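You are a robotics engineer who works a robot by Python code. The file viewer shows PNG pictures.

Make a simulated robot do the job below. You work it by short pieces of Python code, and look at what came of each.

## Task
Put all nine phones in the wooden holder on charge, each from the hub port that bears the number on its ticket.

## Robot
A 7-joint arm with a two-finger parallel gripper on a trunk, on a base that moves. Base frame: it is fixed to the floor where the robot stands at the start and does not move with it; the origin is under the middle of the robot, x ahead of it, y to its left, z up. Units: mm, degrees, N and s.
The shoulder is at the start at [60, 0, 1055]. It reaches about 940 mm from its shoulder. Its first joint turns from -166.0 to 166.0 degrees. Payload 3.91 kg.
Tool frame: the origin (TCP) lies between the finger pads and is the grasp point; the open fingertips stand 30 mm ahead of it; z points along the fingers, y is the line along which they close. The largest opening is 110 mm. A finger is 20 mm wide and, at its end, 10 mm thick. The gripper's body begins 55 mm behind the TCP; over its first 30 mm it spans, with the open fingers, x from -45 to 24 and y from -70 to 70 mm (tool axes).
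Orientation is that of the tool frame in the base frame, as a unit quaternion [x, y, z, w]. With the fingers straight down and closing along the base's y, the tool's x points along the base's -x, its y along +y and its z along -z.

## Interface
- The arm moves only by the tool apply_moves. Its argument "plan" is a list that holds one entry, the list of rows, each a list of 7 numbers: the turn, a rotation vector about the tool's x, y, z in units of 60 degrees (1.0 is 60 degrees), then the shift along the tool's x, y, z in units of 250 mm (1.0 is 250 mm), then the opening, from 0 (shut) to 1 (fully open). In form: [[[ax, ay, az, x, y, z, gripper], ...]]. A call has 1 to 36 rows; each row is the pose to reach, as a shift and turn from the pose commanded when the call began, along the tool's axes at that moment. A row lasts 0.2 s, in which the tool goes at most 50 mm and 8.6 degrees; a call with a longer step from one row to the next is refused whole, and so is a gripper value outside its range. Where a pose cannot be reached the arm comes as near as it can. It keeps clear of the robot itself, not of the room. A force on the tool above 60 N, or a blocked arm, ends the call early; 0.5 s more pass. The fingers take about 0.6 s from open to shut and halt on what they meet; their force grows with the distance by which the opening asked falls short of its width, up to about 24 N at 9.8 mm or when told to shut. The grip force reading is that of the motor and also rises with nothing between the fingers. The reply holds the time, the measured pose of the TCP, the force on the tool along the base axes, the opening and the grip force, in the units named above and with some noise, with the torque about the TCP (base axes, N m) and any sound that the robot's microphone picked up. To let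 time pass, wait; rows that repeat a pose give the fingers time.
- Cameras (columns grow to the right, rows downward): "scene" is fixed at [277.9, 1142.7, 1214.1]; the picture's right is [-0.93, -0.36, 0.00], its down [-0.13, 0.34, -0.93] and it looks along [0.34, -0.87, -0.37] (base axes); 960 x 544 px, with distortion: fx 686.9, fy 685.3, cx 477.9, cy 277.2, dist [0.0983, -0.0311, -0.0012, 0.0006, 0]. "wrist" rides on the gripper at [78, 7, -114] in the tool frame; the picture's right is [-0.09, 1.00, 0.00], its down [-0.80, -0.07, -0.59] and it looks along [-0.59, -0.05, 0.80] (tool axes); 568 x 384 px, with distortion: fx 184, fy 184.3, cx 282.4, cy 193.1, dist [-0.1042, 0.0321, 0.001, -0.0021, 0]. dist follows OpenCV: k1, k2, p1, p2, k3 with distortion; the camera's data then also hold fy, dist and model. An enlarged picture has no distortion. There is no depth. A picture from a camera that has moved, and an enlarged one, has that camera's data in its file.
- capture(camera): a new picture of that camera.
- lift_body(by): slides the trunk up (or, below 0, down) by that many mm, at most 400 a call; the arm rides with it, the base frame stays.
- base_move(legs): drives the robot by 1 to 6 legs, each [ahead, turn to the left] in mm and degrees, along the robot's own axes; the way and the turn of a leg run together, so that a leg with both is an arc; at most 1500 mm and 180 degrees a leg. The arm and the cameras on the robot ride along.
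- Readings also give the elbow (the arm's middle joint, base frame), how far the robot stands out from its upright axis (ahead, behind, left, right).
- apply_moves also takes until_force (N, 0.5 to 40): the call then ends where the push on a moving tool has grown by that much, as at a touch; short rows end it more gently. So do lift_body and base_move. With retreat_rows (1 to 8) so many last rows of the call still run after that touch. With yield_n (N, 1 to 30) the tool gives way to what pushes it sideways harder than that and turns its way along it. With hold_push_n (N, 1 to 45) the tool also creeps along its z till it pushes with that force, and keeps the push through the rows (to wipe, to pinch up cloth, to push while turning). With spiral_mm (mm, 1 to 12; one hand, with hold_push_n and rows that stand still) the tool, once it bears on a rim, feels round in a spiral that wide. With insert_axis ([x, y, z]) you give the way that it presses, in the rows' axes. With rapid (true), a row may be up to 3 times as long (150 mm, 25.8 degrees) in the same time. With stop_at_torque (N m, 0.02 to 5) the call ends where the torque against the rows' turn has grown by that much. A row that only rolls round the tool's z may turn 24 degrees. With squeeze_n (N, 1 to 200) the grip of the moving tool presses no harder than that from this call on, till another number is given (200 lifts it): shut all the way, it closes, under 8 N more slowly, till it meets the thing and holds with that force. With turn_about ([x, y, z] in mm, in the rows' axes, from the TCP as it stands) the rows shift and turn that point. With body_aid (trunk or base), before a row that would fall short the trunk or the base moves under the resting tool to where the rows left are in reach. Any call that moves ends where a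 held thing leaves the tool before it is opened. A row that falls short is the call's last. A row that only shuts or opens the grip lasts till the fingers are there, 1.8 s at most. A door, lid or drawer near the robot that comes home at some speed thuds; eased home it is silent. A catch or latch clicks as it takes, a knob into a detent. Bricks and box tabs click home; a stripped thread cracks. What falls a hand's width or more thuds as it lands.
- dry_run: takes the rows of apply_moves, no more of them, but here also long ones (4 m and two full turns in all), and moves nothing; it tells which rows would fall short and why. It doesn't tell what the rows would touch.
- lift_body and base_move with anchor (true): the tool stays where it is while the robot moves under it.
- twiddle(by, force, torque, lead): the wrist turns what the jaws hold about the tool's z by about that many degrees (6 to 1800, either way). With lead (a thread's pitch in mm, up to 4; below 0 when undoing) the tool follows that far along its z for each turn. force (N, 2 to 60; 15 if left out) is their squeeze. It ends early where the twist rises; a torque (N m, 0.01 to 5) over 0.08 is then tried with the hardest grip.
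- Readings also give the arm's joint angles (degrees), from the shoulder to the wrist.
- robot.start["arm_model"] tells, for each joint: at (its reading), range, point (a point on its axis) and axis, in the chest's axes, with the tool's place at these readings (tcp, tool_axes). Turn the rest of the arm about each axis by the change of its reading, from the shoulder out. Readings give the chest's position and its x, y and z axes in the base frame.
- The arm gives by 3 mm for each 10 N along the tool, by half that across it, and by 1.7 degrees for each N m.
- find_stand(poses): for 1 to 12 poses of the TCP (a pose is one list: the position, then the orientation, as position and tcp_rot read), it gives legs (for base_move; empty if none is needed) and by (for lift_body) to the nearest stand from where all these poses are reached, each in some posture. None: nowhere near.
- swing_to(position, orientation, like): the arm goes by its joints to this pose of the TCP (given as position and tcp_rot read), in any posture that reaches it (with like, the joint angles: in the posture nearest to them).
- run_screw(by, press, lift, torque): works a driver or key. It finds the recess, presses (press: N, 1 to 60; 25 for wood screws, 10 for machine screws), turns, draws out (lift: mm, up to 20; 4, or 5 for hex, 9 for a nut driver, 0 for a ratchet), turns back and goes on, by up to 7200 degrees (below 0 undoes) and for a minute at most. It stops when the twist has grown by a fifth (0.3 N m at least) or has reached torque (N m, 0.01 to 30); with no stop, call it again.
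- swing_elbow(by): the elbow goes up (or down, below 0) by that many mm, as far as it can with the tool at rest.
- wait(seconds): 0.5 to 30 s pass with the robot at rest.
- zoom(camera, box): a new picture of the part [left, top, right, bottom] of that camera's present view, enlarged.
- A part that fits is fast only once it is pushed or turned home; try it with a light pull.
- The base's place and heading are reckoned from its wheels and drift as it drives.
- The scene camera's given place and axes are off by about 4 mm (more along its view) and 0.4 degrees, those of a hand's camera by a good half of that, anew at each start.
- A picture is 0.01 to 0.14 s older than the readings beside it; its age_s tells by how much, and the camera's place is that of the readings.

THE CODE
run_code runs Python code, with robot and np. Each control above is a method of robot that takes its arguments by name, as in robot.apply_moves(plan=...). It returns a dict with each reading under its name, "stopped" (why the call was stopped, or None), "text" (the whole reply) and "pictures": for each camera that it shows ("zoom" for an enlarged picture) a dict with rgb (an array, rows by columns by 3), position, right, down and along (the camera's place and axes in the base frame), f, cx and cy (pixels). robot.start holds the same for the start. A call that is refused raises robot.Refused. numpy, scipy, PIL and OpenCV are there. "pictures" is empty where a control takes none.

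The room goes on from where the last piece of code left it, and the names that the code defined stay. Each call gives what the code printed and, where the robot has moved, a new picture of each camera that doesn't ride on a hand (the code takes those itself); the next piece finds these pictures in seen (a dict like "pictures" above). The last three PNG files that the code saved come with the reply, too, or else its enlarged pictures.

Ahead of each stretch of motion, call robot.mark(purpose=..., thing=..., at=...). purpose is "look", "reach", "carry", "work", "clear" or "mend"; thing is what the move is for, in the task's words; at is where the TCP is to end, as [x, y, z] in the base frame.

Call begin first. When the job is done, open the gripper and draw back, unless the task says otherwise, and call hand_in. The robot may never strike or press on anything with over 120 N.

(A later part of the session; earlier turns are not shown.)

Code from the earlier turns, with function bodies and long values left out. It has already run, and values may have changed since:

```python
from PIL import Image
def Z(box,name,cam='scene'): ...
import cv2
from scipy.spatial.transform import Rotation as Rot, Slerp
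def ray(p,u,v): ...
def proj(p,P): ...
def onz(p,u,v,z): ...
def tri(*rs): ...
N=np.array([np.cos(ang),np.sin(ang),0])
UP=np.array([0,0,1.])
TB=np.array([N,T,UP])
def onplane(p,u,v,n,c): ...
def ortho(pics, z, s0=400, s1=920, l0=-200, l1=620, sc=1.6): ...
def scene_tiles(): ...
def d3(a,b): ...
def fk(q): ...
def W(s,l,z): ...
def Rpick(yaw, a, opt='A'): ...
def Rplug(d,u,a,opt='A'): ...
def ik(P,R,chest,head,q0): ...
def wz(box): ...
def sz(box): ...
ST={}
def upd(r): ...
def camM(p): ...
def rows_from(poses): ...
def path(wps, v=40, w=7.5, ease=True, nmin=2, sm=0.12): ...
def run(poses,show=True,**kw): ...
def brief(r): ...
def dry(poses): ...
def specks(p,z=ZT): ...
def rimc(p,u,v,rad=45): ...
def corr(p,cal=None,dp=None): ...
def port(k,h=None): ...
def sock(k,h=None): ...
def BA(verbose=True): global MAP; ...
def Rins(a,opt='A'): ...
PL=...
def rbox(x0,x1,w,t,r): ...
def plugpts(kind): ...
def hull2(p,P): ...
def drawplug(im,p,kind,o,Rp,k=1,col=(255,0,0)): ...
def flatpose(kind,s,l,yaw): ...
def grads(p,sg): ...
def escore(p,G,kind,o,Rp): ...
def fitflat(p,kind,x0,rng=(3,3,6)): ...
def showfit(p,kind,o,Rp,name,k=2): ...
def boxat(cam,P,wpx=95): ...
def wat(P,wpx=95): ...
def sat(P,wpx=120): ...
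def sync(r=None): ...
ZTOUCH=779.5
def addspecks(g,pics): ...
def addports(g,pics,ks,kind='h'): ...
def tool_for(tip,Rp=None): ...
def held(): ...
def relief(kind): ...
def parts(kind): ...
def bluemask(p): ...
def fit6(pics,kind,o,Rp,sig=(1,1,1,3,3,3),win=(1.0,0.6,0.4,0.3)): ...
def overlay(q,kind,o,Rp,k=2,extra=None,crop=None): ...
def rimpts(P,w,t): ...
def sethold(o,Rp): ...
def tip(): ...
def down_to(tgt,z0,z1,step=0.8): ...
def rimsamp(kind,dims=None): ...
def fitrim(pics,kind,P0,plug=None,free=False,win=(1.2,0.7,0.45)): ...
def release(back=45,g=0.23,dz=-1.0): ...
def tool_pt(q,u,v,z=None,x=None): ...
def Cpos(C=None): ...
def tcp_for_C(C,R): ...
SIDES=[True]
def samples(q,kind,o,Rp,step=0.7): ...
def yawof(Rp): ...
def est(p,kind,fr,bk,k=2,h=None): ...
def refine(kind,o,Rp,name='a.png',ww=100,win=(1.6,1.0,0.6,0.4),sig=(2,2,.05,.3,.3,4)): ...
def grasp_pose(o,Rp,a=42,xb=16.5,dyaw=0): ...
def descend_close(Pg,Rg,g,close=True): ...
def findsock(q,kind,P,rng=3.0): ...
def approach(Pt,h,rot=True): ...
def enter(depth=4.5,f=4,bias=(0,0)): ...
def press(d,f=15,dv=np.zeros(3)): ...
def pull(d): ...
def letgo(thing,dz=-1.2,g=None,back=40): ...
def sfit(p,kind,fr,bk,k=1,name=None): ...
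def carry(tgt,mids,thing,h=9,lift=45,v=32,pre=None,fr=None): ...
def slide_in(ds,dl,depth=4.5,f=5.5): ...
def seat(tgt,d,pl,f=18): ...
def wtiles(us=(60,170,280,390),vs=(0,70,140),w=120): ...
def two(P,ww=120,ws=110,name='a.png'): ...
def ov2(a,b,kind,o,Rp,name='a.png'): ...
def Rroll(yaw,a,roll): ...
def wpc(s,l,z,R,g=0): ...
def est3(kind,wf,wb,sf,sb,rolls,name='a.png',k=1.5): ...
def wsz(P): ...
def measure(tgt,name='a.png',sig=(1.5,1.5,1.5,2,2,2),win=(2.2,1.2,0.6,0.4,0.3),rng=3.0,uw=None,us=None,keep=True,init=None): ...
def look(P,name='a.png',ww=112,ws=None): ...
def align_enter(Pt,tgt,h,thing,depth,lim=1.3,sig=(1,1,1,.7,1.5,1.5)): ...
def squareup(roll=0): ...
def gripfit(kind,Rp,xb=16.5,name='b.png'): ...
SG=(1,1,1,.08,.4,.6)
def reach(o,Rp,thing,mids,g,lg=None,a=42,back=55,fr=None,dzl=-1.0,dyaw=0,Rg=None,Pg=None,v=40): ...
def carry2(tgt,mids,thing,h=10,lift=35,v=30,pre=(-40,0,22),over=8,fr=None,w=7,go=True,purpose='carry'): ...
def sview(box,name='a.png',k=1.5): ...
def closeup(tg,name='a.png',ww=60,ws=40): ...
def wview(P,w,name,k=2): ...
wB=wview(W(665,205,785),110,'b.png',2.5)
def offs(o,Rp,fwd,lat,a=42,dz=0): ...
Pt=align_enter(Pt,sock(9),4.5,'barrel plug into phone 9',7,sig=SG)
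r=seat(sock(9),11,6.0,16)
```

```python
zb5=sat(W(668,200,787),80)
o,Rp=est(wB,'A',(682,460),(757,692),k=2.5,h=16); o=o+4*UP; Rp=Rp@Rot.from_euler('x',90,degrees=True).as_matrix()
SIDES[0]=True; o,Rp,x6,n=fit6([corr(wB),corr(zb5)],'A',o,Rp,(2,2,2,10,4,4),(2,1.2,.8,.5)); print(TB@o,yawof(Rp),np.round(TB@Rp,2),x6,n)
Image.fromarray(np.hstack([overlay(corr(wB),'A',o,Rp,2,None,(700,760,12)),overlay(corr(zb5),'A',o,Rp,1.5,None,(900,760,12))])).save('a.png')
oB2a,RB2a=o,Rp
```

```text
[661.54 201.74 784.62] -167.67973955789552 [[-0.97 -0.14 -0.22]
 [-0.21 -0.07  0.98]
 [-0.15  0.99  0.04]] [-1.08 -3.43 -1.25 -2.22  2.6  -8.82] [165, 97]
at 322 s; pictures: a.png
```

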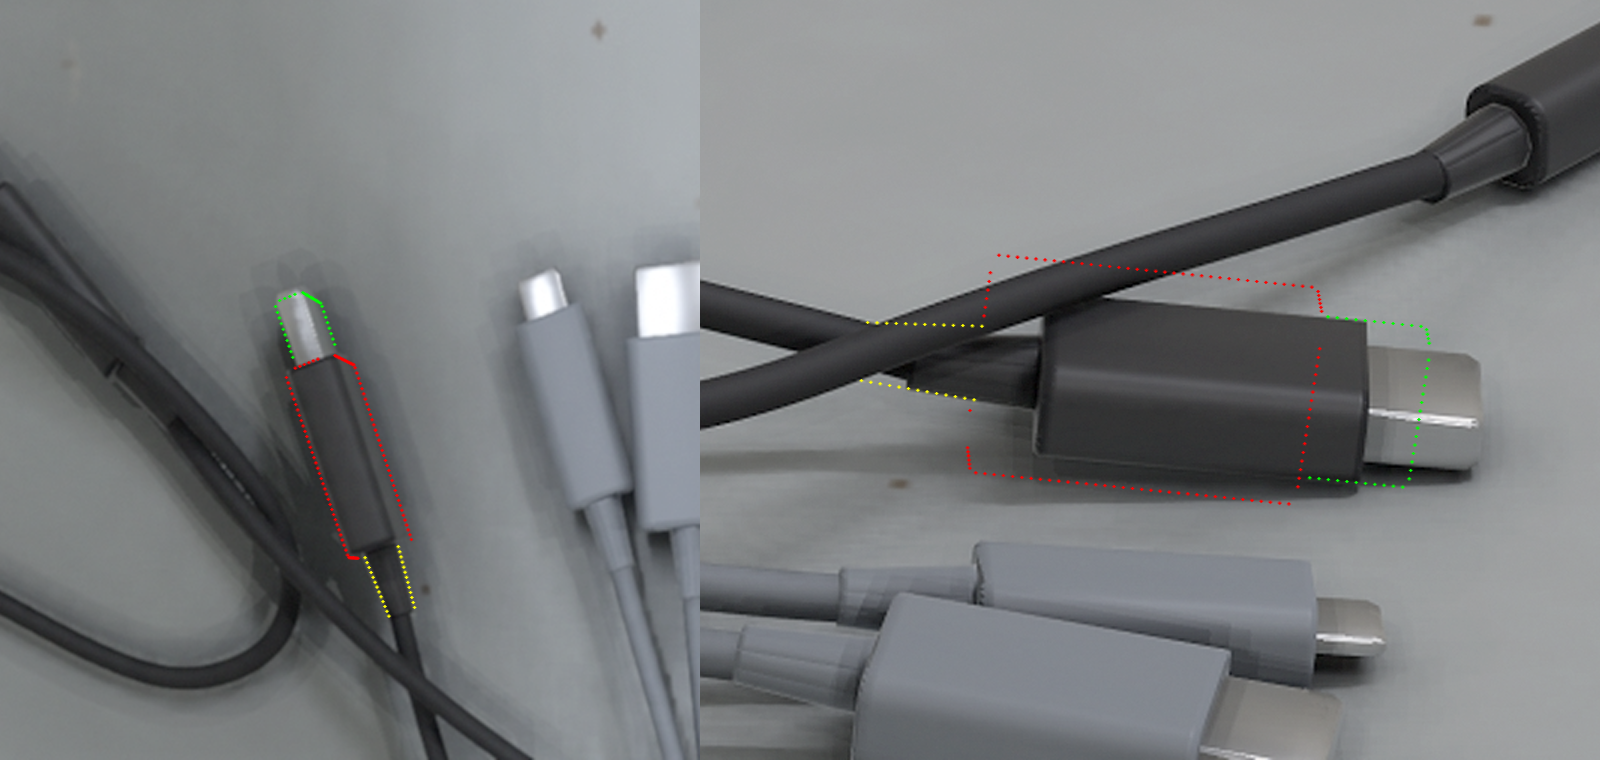

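```python
zb5=sat(W(668,215,787),90); Image.fromarray(np.clip(255*(zb5['rgb']/255.)**0.7,0,255).astype(np.uint8)).save('a.png')
zh_=sz([340,40,560,220]); q=corr(zh_); im=cv2.resize(np.clip(255*(zh_['rgb']/255.)**0.7,0,255).astype(np.uint8),None,fx=1.5,fy=1.5,interpolation=cv2.INTER_CUBIC)
p,R=ST['p'],ST['R']
for x in range(-80,121,20):
    for z in range(-320,41,20):
        u=(proj(q,p+R@np.array([x,20,z]))+.5)*1.5-.5; cv2.circle(im,(int(u[0]),int(u[1])),3 if (x==0 or z%100==0) else 2,(255,0,0) if (x==0 or z%100==0) else (255,255,0),-1)
Image.fromarray(im).save('b.png')
```

```text
at 322 s; pictures: a.png, b.png
```

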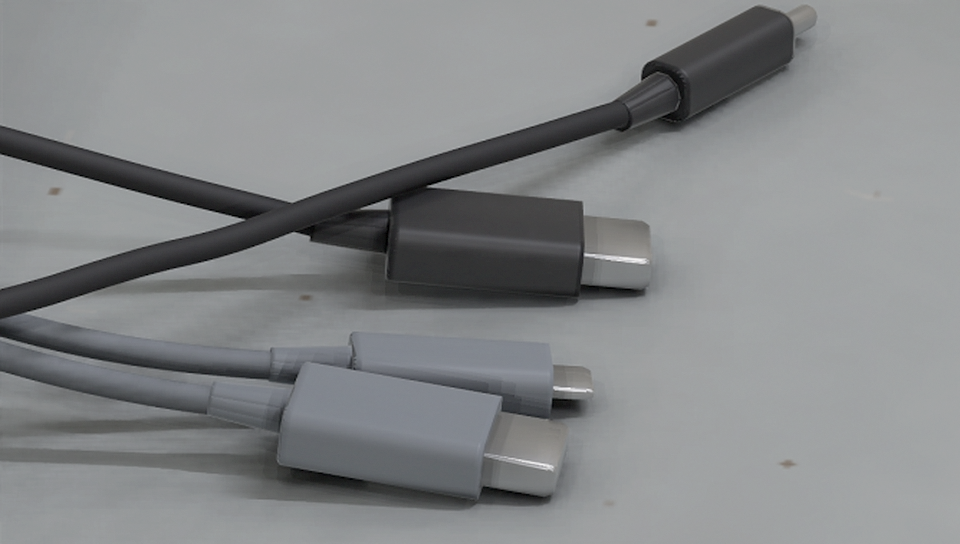

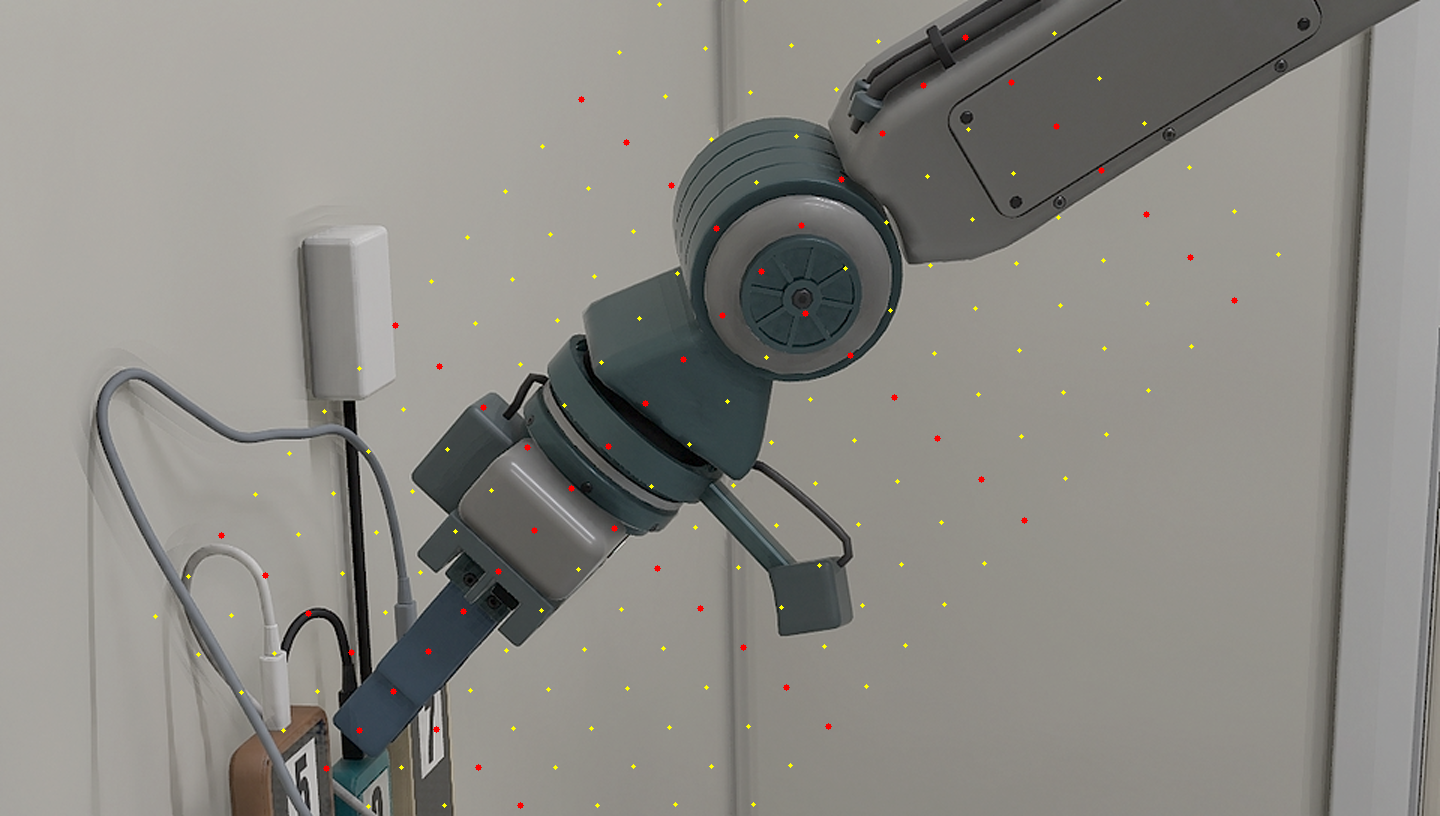

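```python
o,Rp=sfit(zb5,'A',(583,218),(393,207),name='c.png')
o,Rp=flatpose('A',*(TB@o)[:2],yawof(Rp))
r=reach(o,Rp,'USB plug of the middle black cable',[W(730,50,1000),W(680,170,930)],.22,lg='barrel plug in phone 9',fr=[.3,.8],back=55,dzl=-.8,a=52)
if r: o,Rp=refine('A',o,Rp,ww=130,win=(2.5,1.6,1,.6,.4),sig=(2,2,.02,.2,.05,4))
zz=sview([330,180,540,380],'b.png',k=1.4)
```

```text
A [657.02 201.32 784.04] -171.9 [-0.16 -1.21 -0.01 -3.24  6.02  8.12] [169]
15 every row is in reach
stop: None | tcp [682.96 204.74 831.68] | F [-0.5  -0.81 -0.3 ] | gw 24.0 0.1 | q [ 22.  72.  47.  70. -40.  96.  19.] | t 326.5
   > joints allow a turn about the tool's z of: [210.0, -200.0]
plug [657.25 201.42 784.05] -170.3 corr [-0.25 -0.07 -0.   -0.03  0.    1.59] [150]
at 327 s; pictures: scene, c.png, a.png, b.png
```

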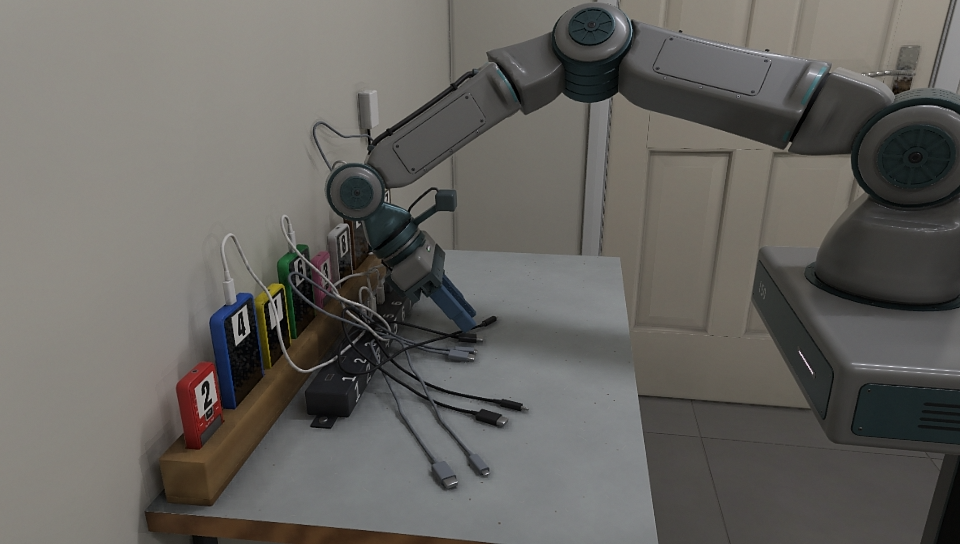

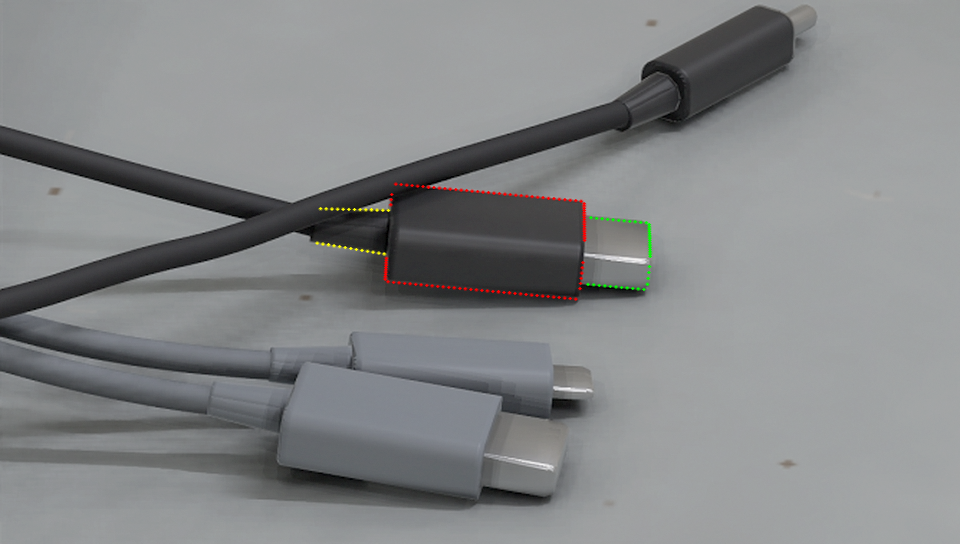

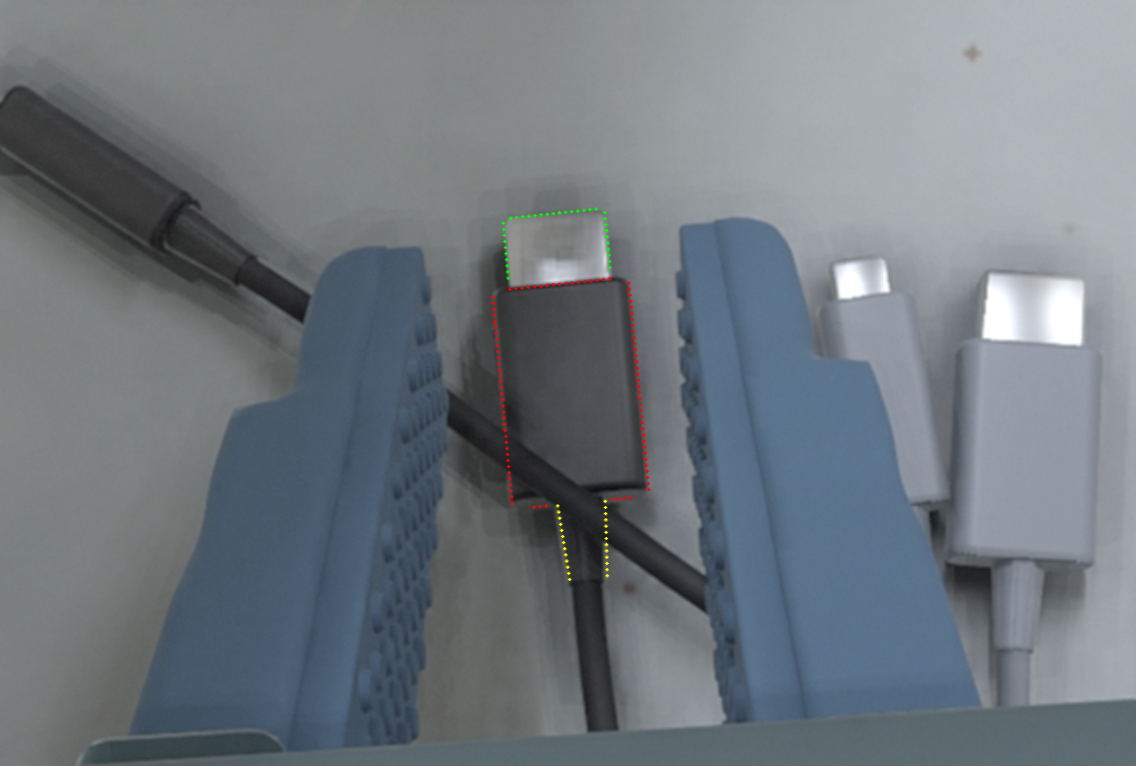

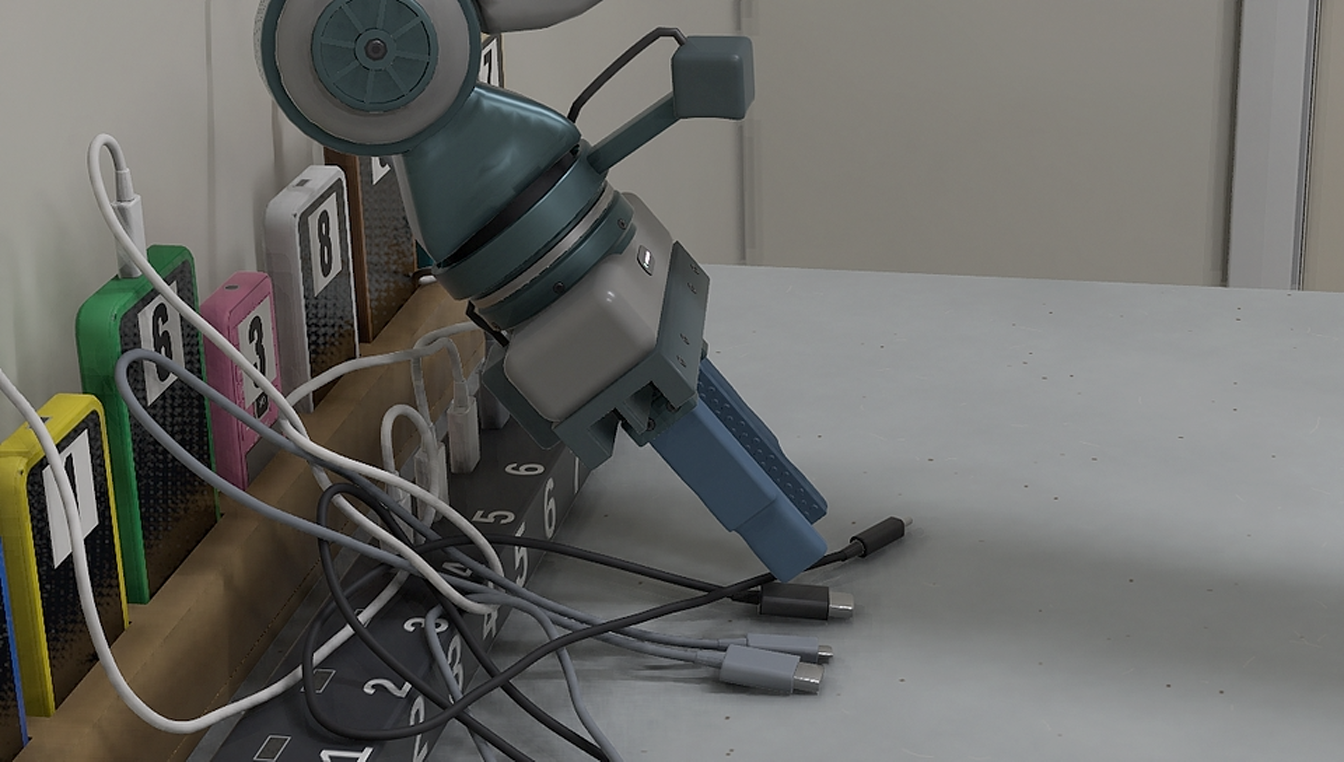

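```python
Pl,Rg=offs(o,Rp,-1,0,a=52)
descend_close(Pl,Rg,.2,close=False)
dz=Cpos()[2]-ZTOUCH; print('dz',dz)
if dz<1.8:
    z=dz+0.2
    ps=[(offs(o,Rp,f,0,a=52,dz=z)[0],Rg,.2) for f in (-4,-10,-16,-18.5)]
    r=run(ps)
o2,Rp2=refine('A',o,Rp,ww=110,win=(2.5,1.6,1,.6,.4),sig=(2,2,.02,.2,.05,4))
zz=sview([420,290,520,375],'b.png',k=1.2)
```

```text
stop: stopped in row 10: the force on the tool changed by as much as was asked; the commanded pose now lies on the row's line, as far along as the tool got | tcp [670.98 201.97 810.47] | F [0.5 0.4 1.3] | gw 22.8 0.0 | q [ 22.  72.  46.  74. -41.  92.  19.] | t 329.2
   > joints allow a turn about the tool's z of: [220.0, -200.0]
   > stopped in row 10: the force on the tool changed by as much as was asked; the commanded pose now lies on the row's line, as far along as the tool got
C [660.3  200.89 780.71]
dz 1.2107754589607111
stop: None | tcp [684.74 205.24 808.97] | F [ 0.06 -0.63  0.6 ] | gw 22.8 0.1 | q [ 21.  74.  45.  69. -41.  94.  18.] | t 330.3
   > joints allow a turn about the tool's z of: [210.0, -200.0]
plug [659.4  202.08 784.04] -169.2 corr [-2.23 -0.29 -0.    0.02 -0.01  1.14] [155]
at 330 s; pictures: scene, a.png, b.png
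```

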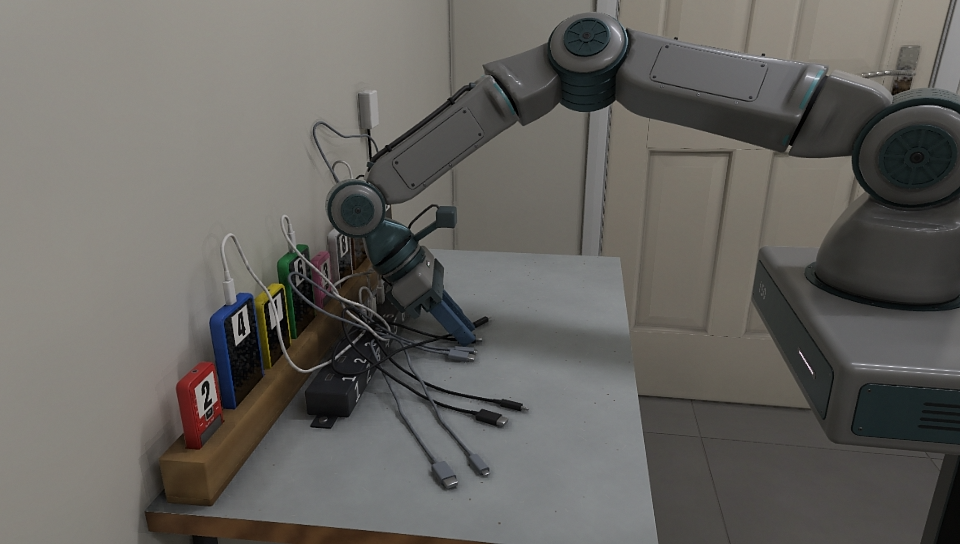

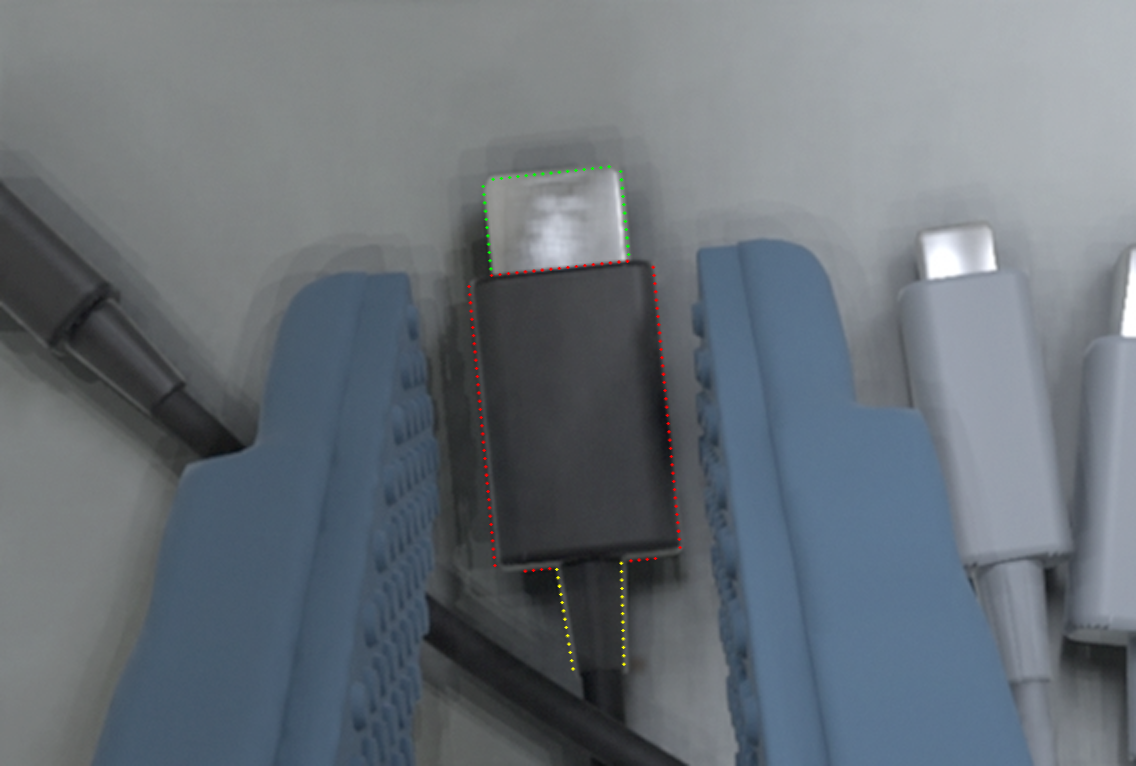

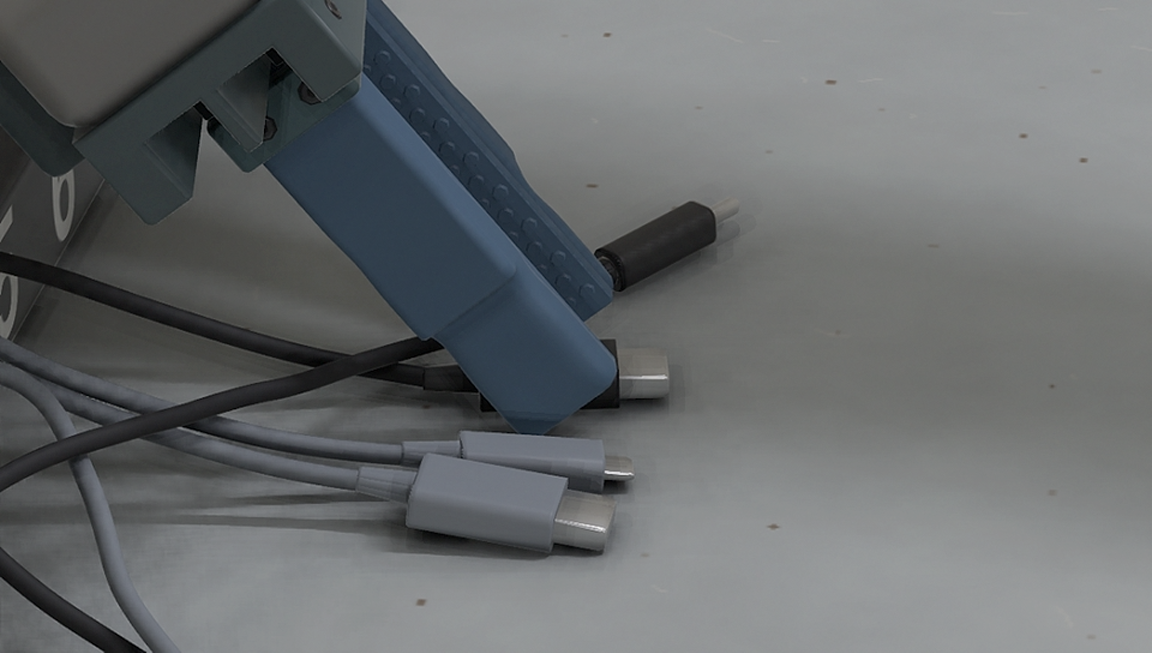

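```python
o,Rp=o2,Rp2
print(TB@Cpos())
Pg,Rg=offs(o,Rp,-18.5,0,a=52,dz=0.2)
r=run([(Pg,Rg,.2),(Pg,Rg,.2),(Pg,Rg,0),(Pg,Rg,0)])
gripfit('A',Rp,xb=18.5)
if 14<ST['gw']<16.5:
    robot.mark(purpose='work',thing='black cable, drawn out of the tangle',at=W(500,150,845).tolist())
    p0,R0_=ST['p'].copy(),ST['R'].copy()
    ps=path([(p0+14*UP-12*N,R0_,0),(W(520,165,838),Rpick(-165,52),0)],v=22)
    d=dry(ps)
    if d['text'].startswith('every'): r=run(ps)
    z1=sview([300,240,620,420])
```

```text
[674.23 204.4  779.15]
stop: None | tcp [688.13 205.22 809.88] | F [-1.09  0.15  1.  ] | gw 14.8 24.0 | q [ 20.  74.  45.  68. -41.  94.  16.] | t 331.6
   > mean force: [-0.07, 0.3, 0.1]
   > joints allow a turn about the tool's z of: [210.0, -200.0]
grip corr [-0.03  0.27 -0.    0.01 -0.   -0.83] [100]
[ 7.35  0.59 37.77]
every row is in reach
stop: None | tcp [519.21 166.52 839.29] | F [ 0.31  0.44 -0.2 ] | gw 14.8 24.1 | q [ 37.  57.  48. 111. -43.  78.  24.] | t 334.0
   > joints allow a turn about the tool's z of: [250.0, -220.0]
at 334 s; pictures: scene, b.png, a.png
```

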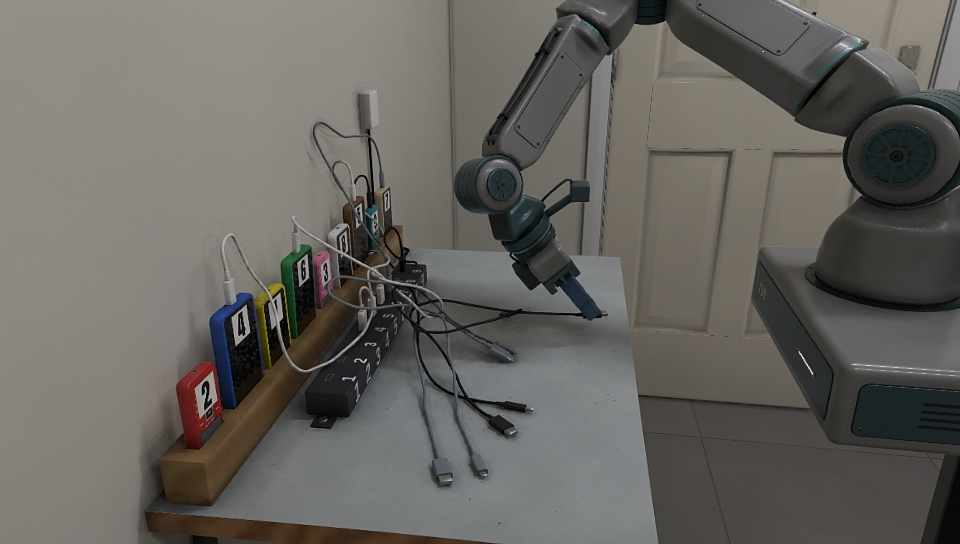

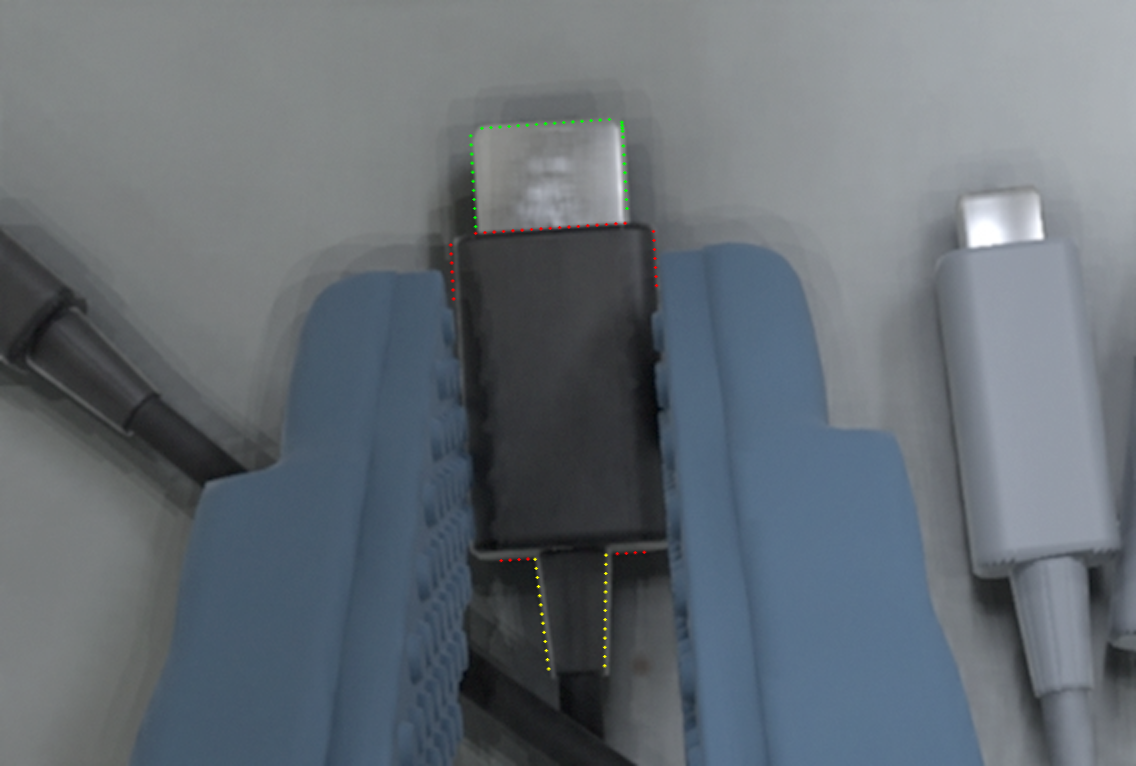

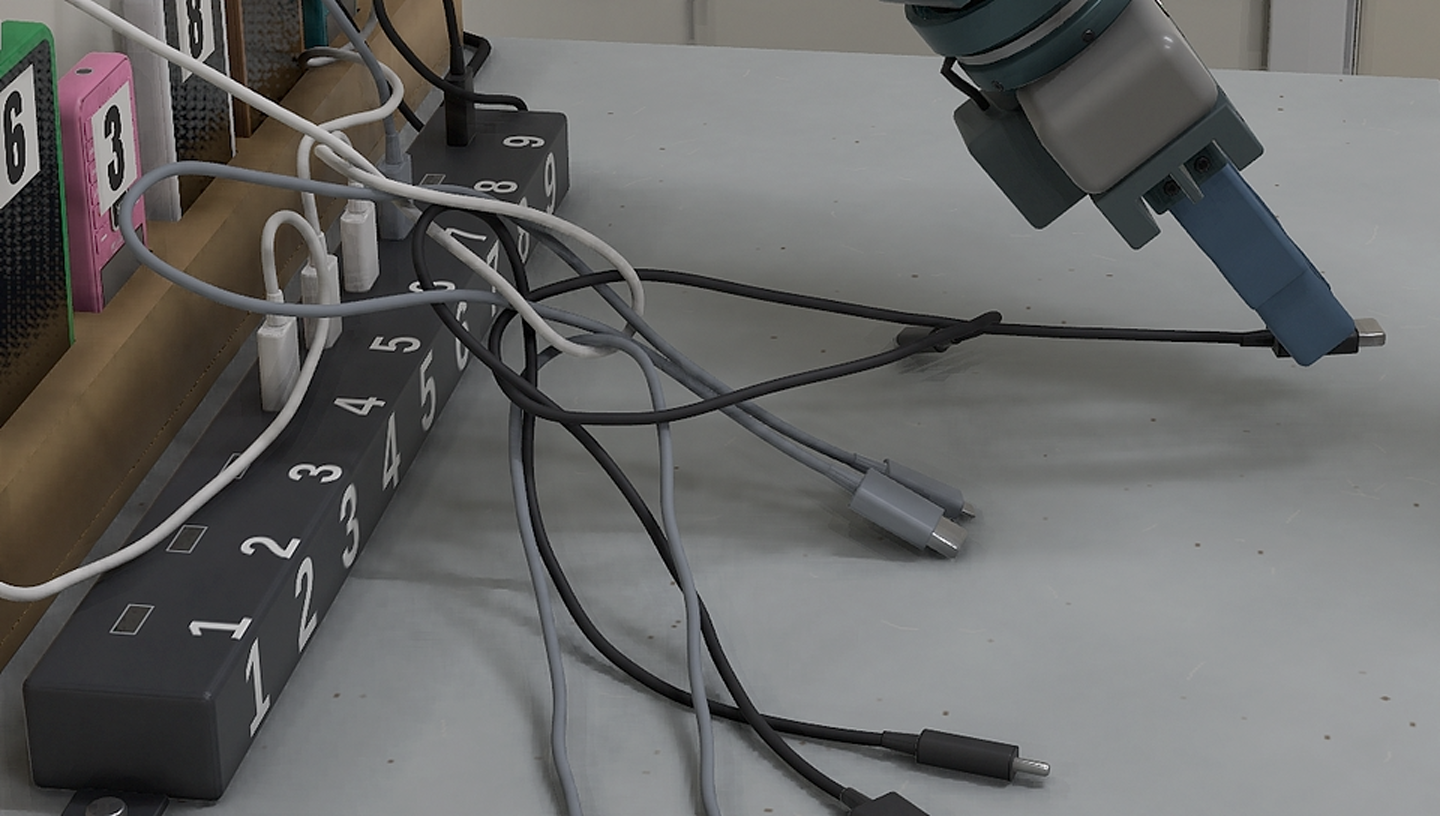

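```python
robot.mark(purpose='work',thing='black cable, drawn out of the tangle',at=W(350,-170,870).tolist())
full=path([(W(450,60,845),Rpick(-152,52),0),(W(400,-60,855),Rpick(-140,52),0),(W(340,-190,870),Rpick(-133,52),0)],v=30); dry(full)
ps=path([(W(465,95,843),Rpick(-155,52),0),(W(435,25,848),Rpick(-147,52),0)],v=20)
r=run(ps)
z1=sview([300,220,620,420])
```

```text
every row is in reach
stop: None | tcp [435.76  24.48 848.02] | F [2.15 0.83 0.9 ] | gw 14.8 24.6 | q [ 54.  48.  44. 128. -61.  71.   6.] | t 336.4
   > joints allow a turn about the tool's z of: [290.0, -190.0]
at 336 s; pictures: scene, a.png
```

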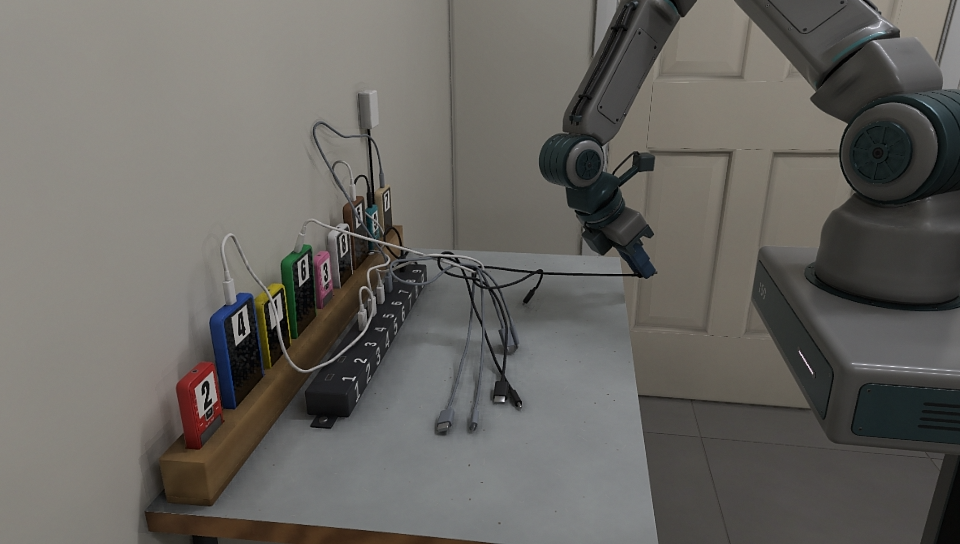

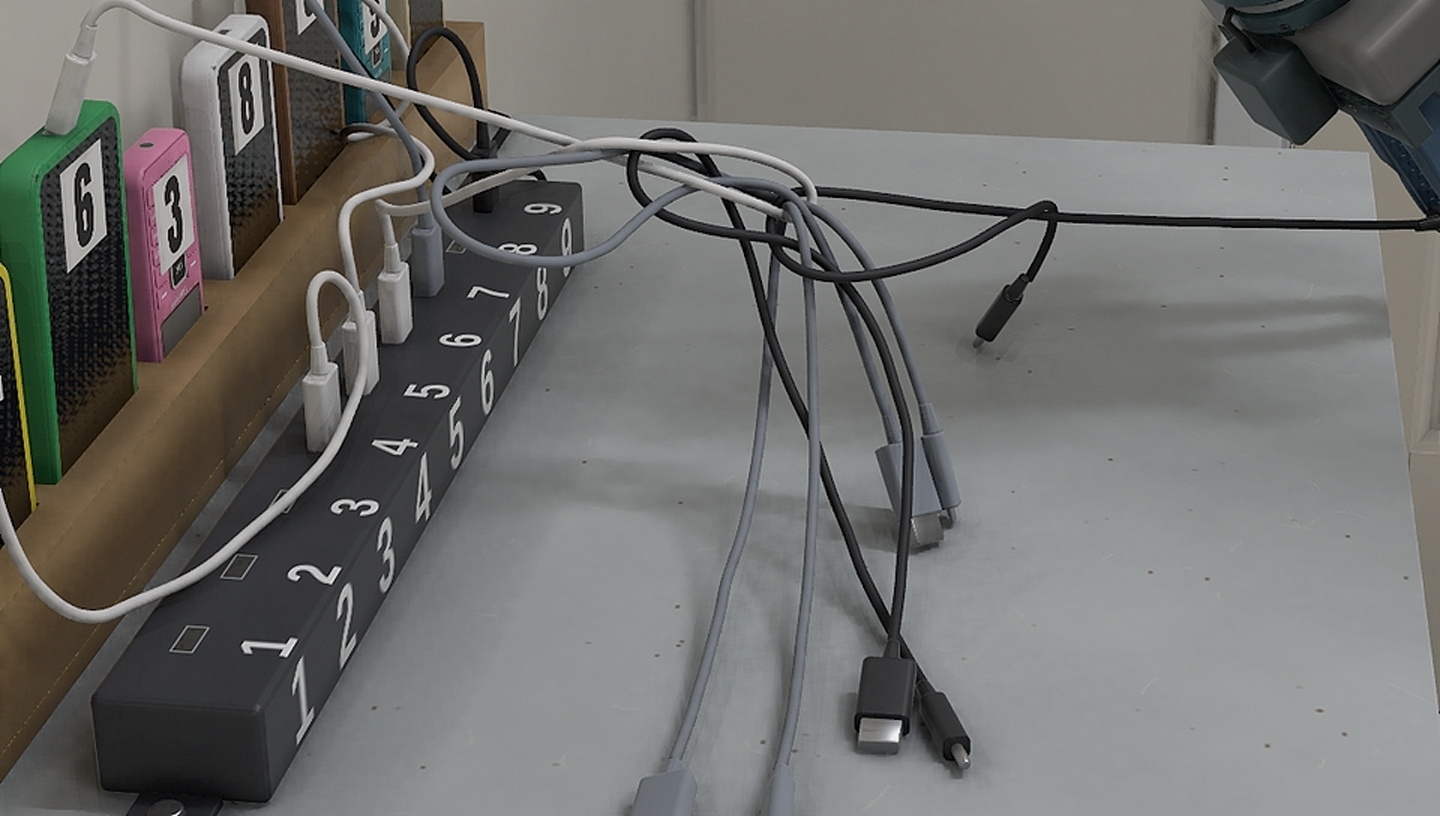

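```python
z6=sat(sock(6)+10*UP,70); Image.fromarray(np.clip(255*(z6['rgb']/255.)**0.7,0,255).astype(np.uint8)).save('a.png')
zc=sview([420,235,560,315],'b.png',k=1.6)
zp=sview([340,260,420,335],'c.png',k=1.0)
```

```text
at 338 s; pictures: a.png, b.png, c.png
```

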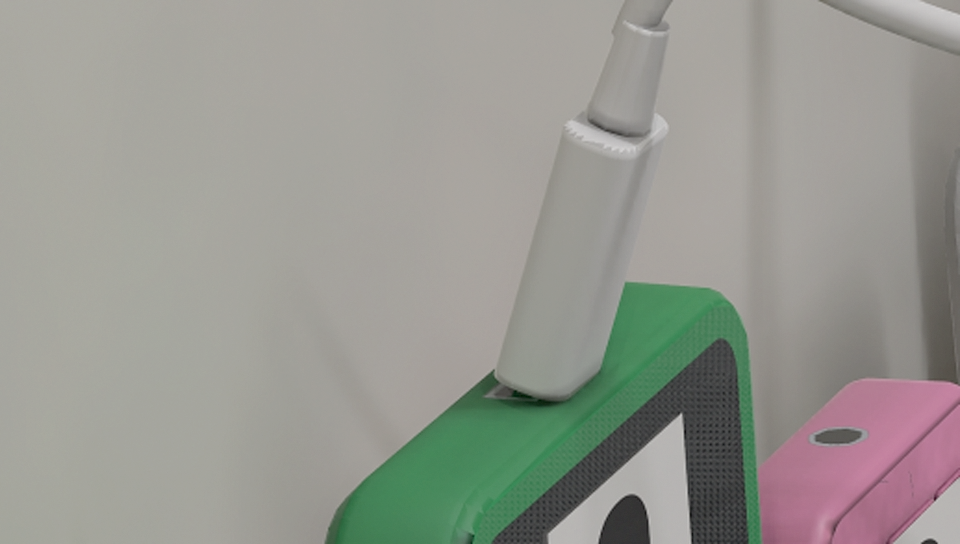

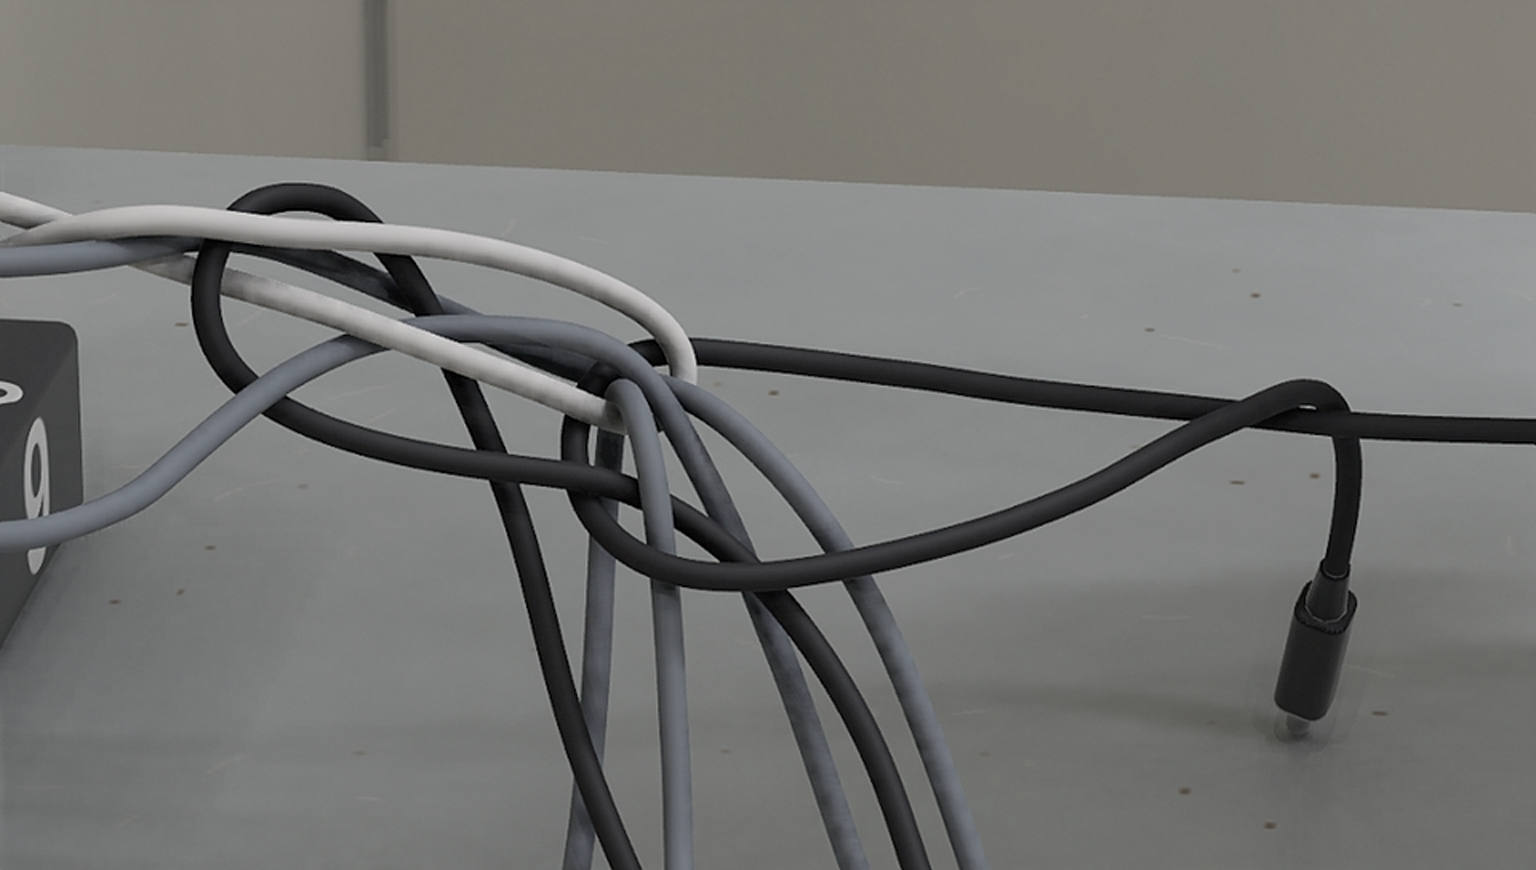

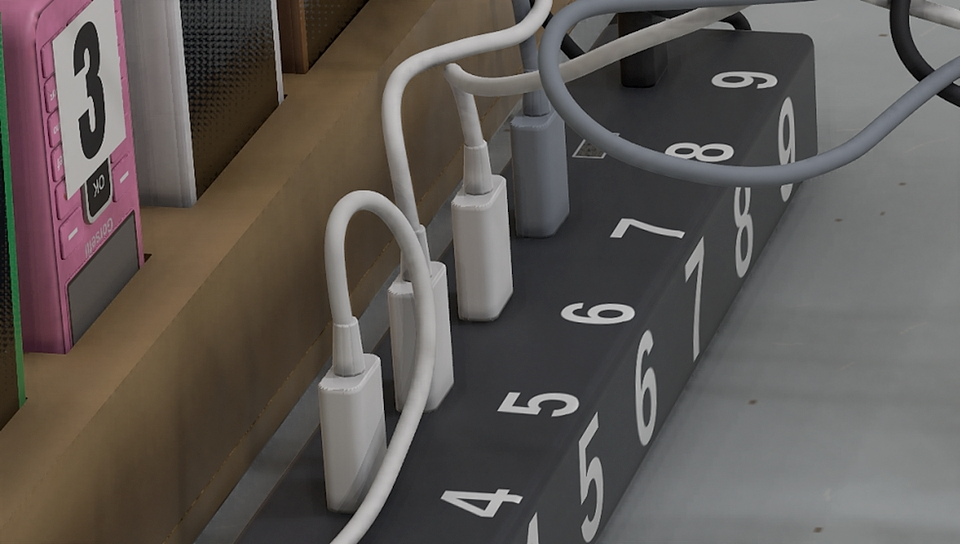

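```python
robot.mark(purpose='mend',thing='slacken the black lead and lower the bunch',at=W(590,95,925).tolist())
ps=path([(W(490,62,848),Rpick(-150,58),0),(W(545,85,875),Rpick(-160,74),0),(W(590,95,925),Rpick(-165,92),0)],v=25)
d=dry(ps); r=run(ps)
z6=sat(sock(6)+10*UP,70); Image.fromarray(np.clip(255*(z6['rgb']/255.)**0.7,0,255).astype(np.uint8)).save('a.png')
z1=sview([340,240,600,440],'b.png',k=1.6)
pw=robot.capture(camera='wrist')['pictures']['wrist']; pw['cam']='wrist'; Image.fromarray(cv2.resize(pw['rgb'],None,fx=2,fy=2,interpolation=cv2.INTER_CUBIC)).save('c.png')
```

```text
every row is in reach
stop: None | tcp [590.04  96.02 921.59] | F [ 0.1  -0.02 -0.5 ] | gw 14.8 24.2 | q [ 63.  41.  62. 119. -50.  49.  13.] | t 340.3
   > joints allow a turn about the tool's z of: [260.0, -200.0]
at 340 s; pictures: scene, a.png, b.png, c.png
```

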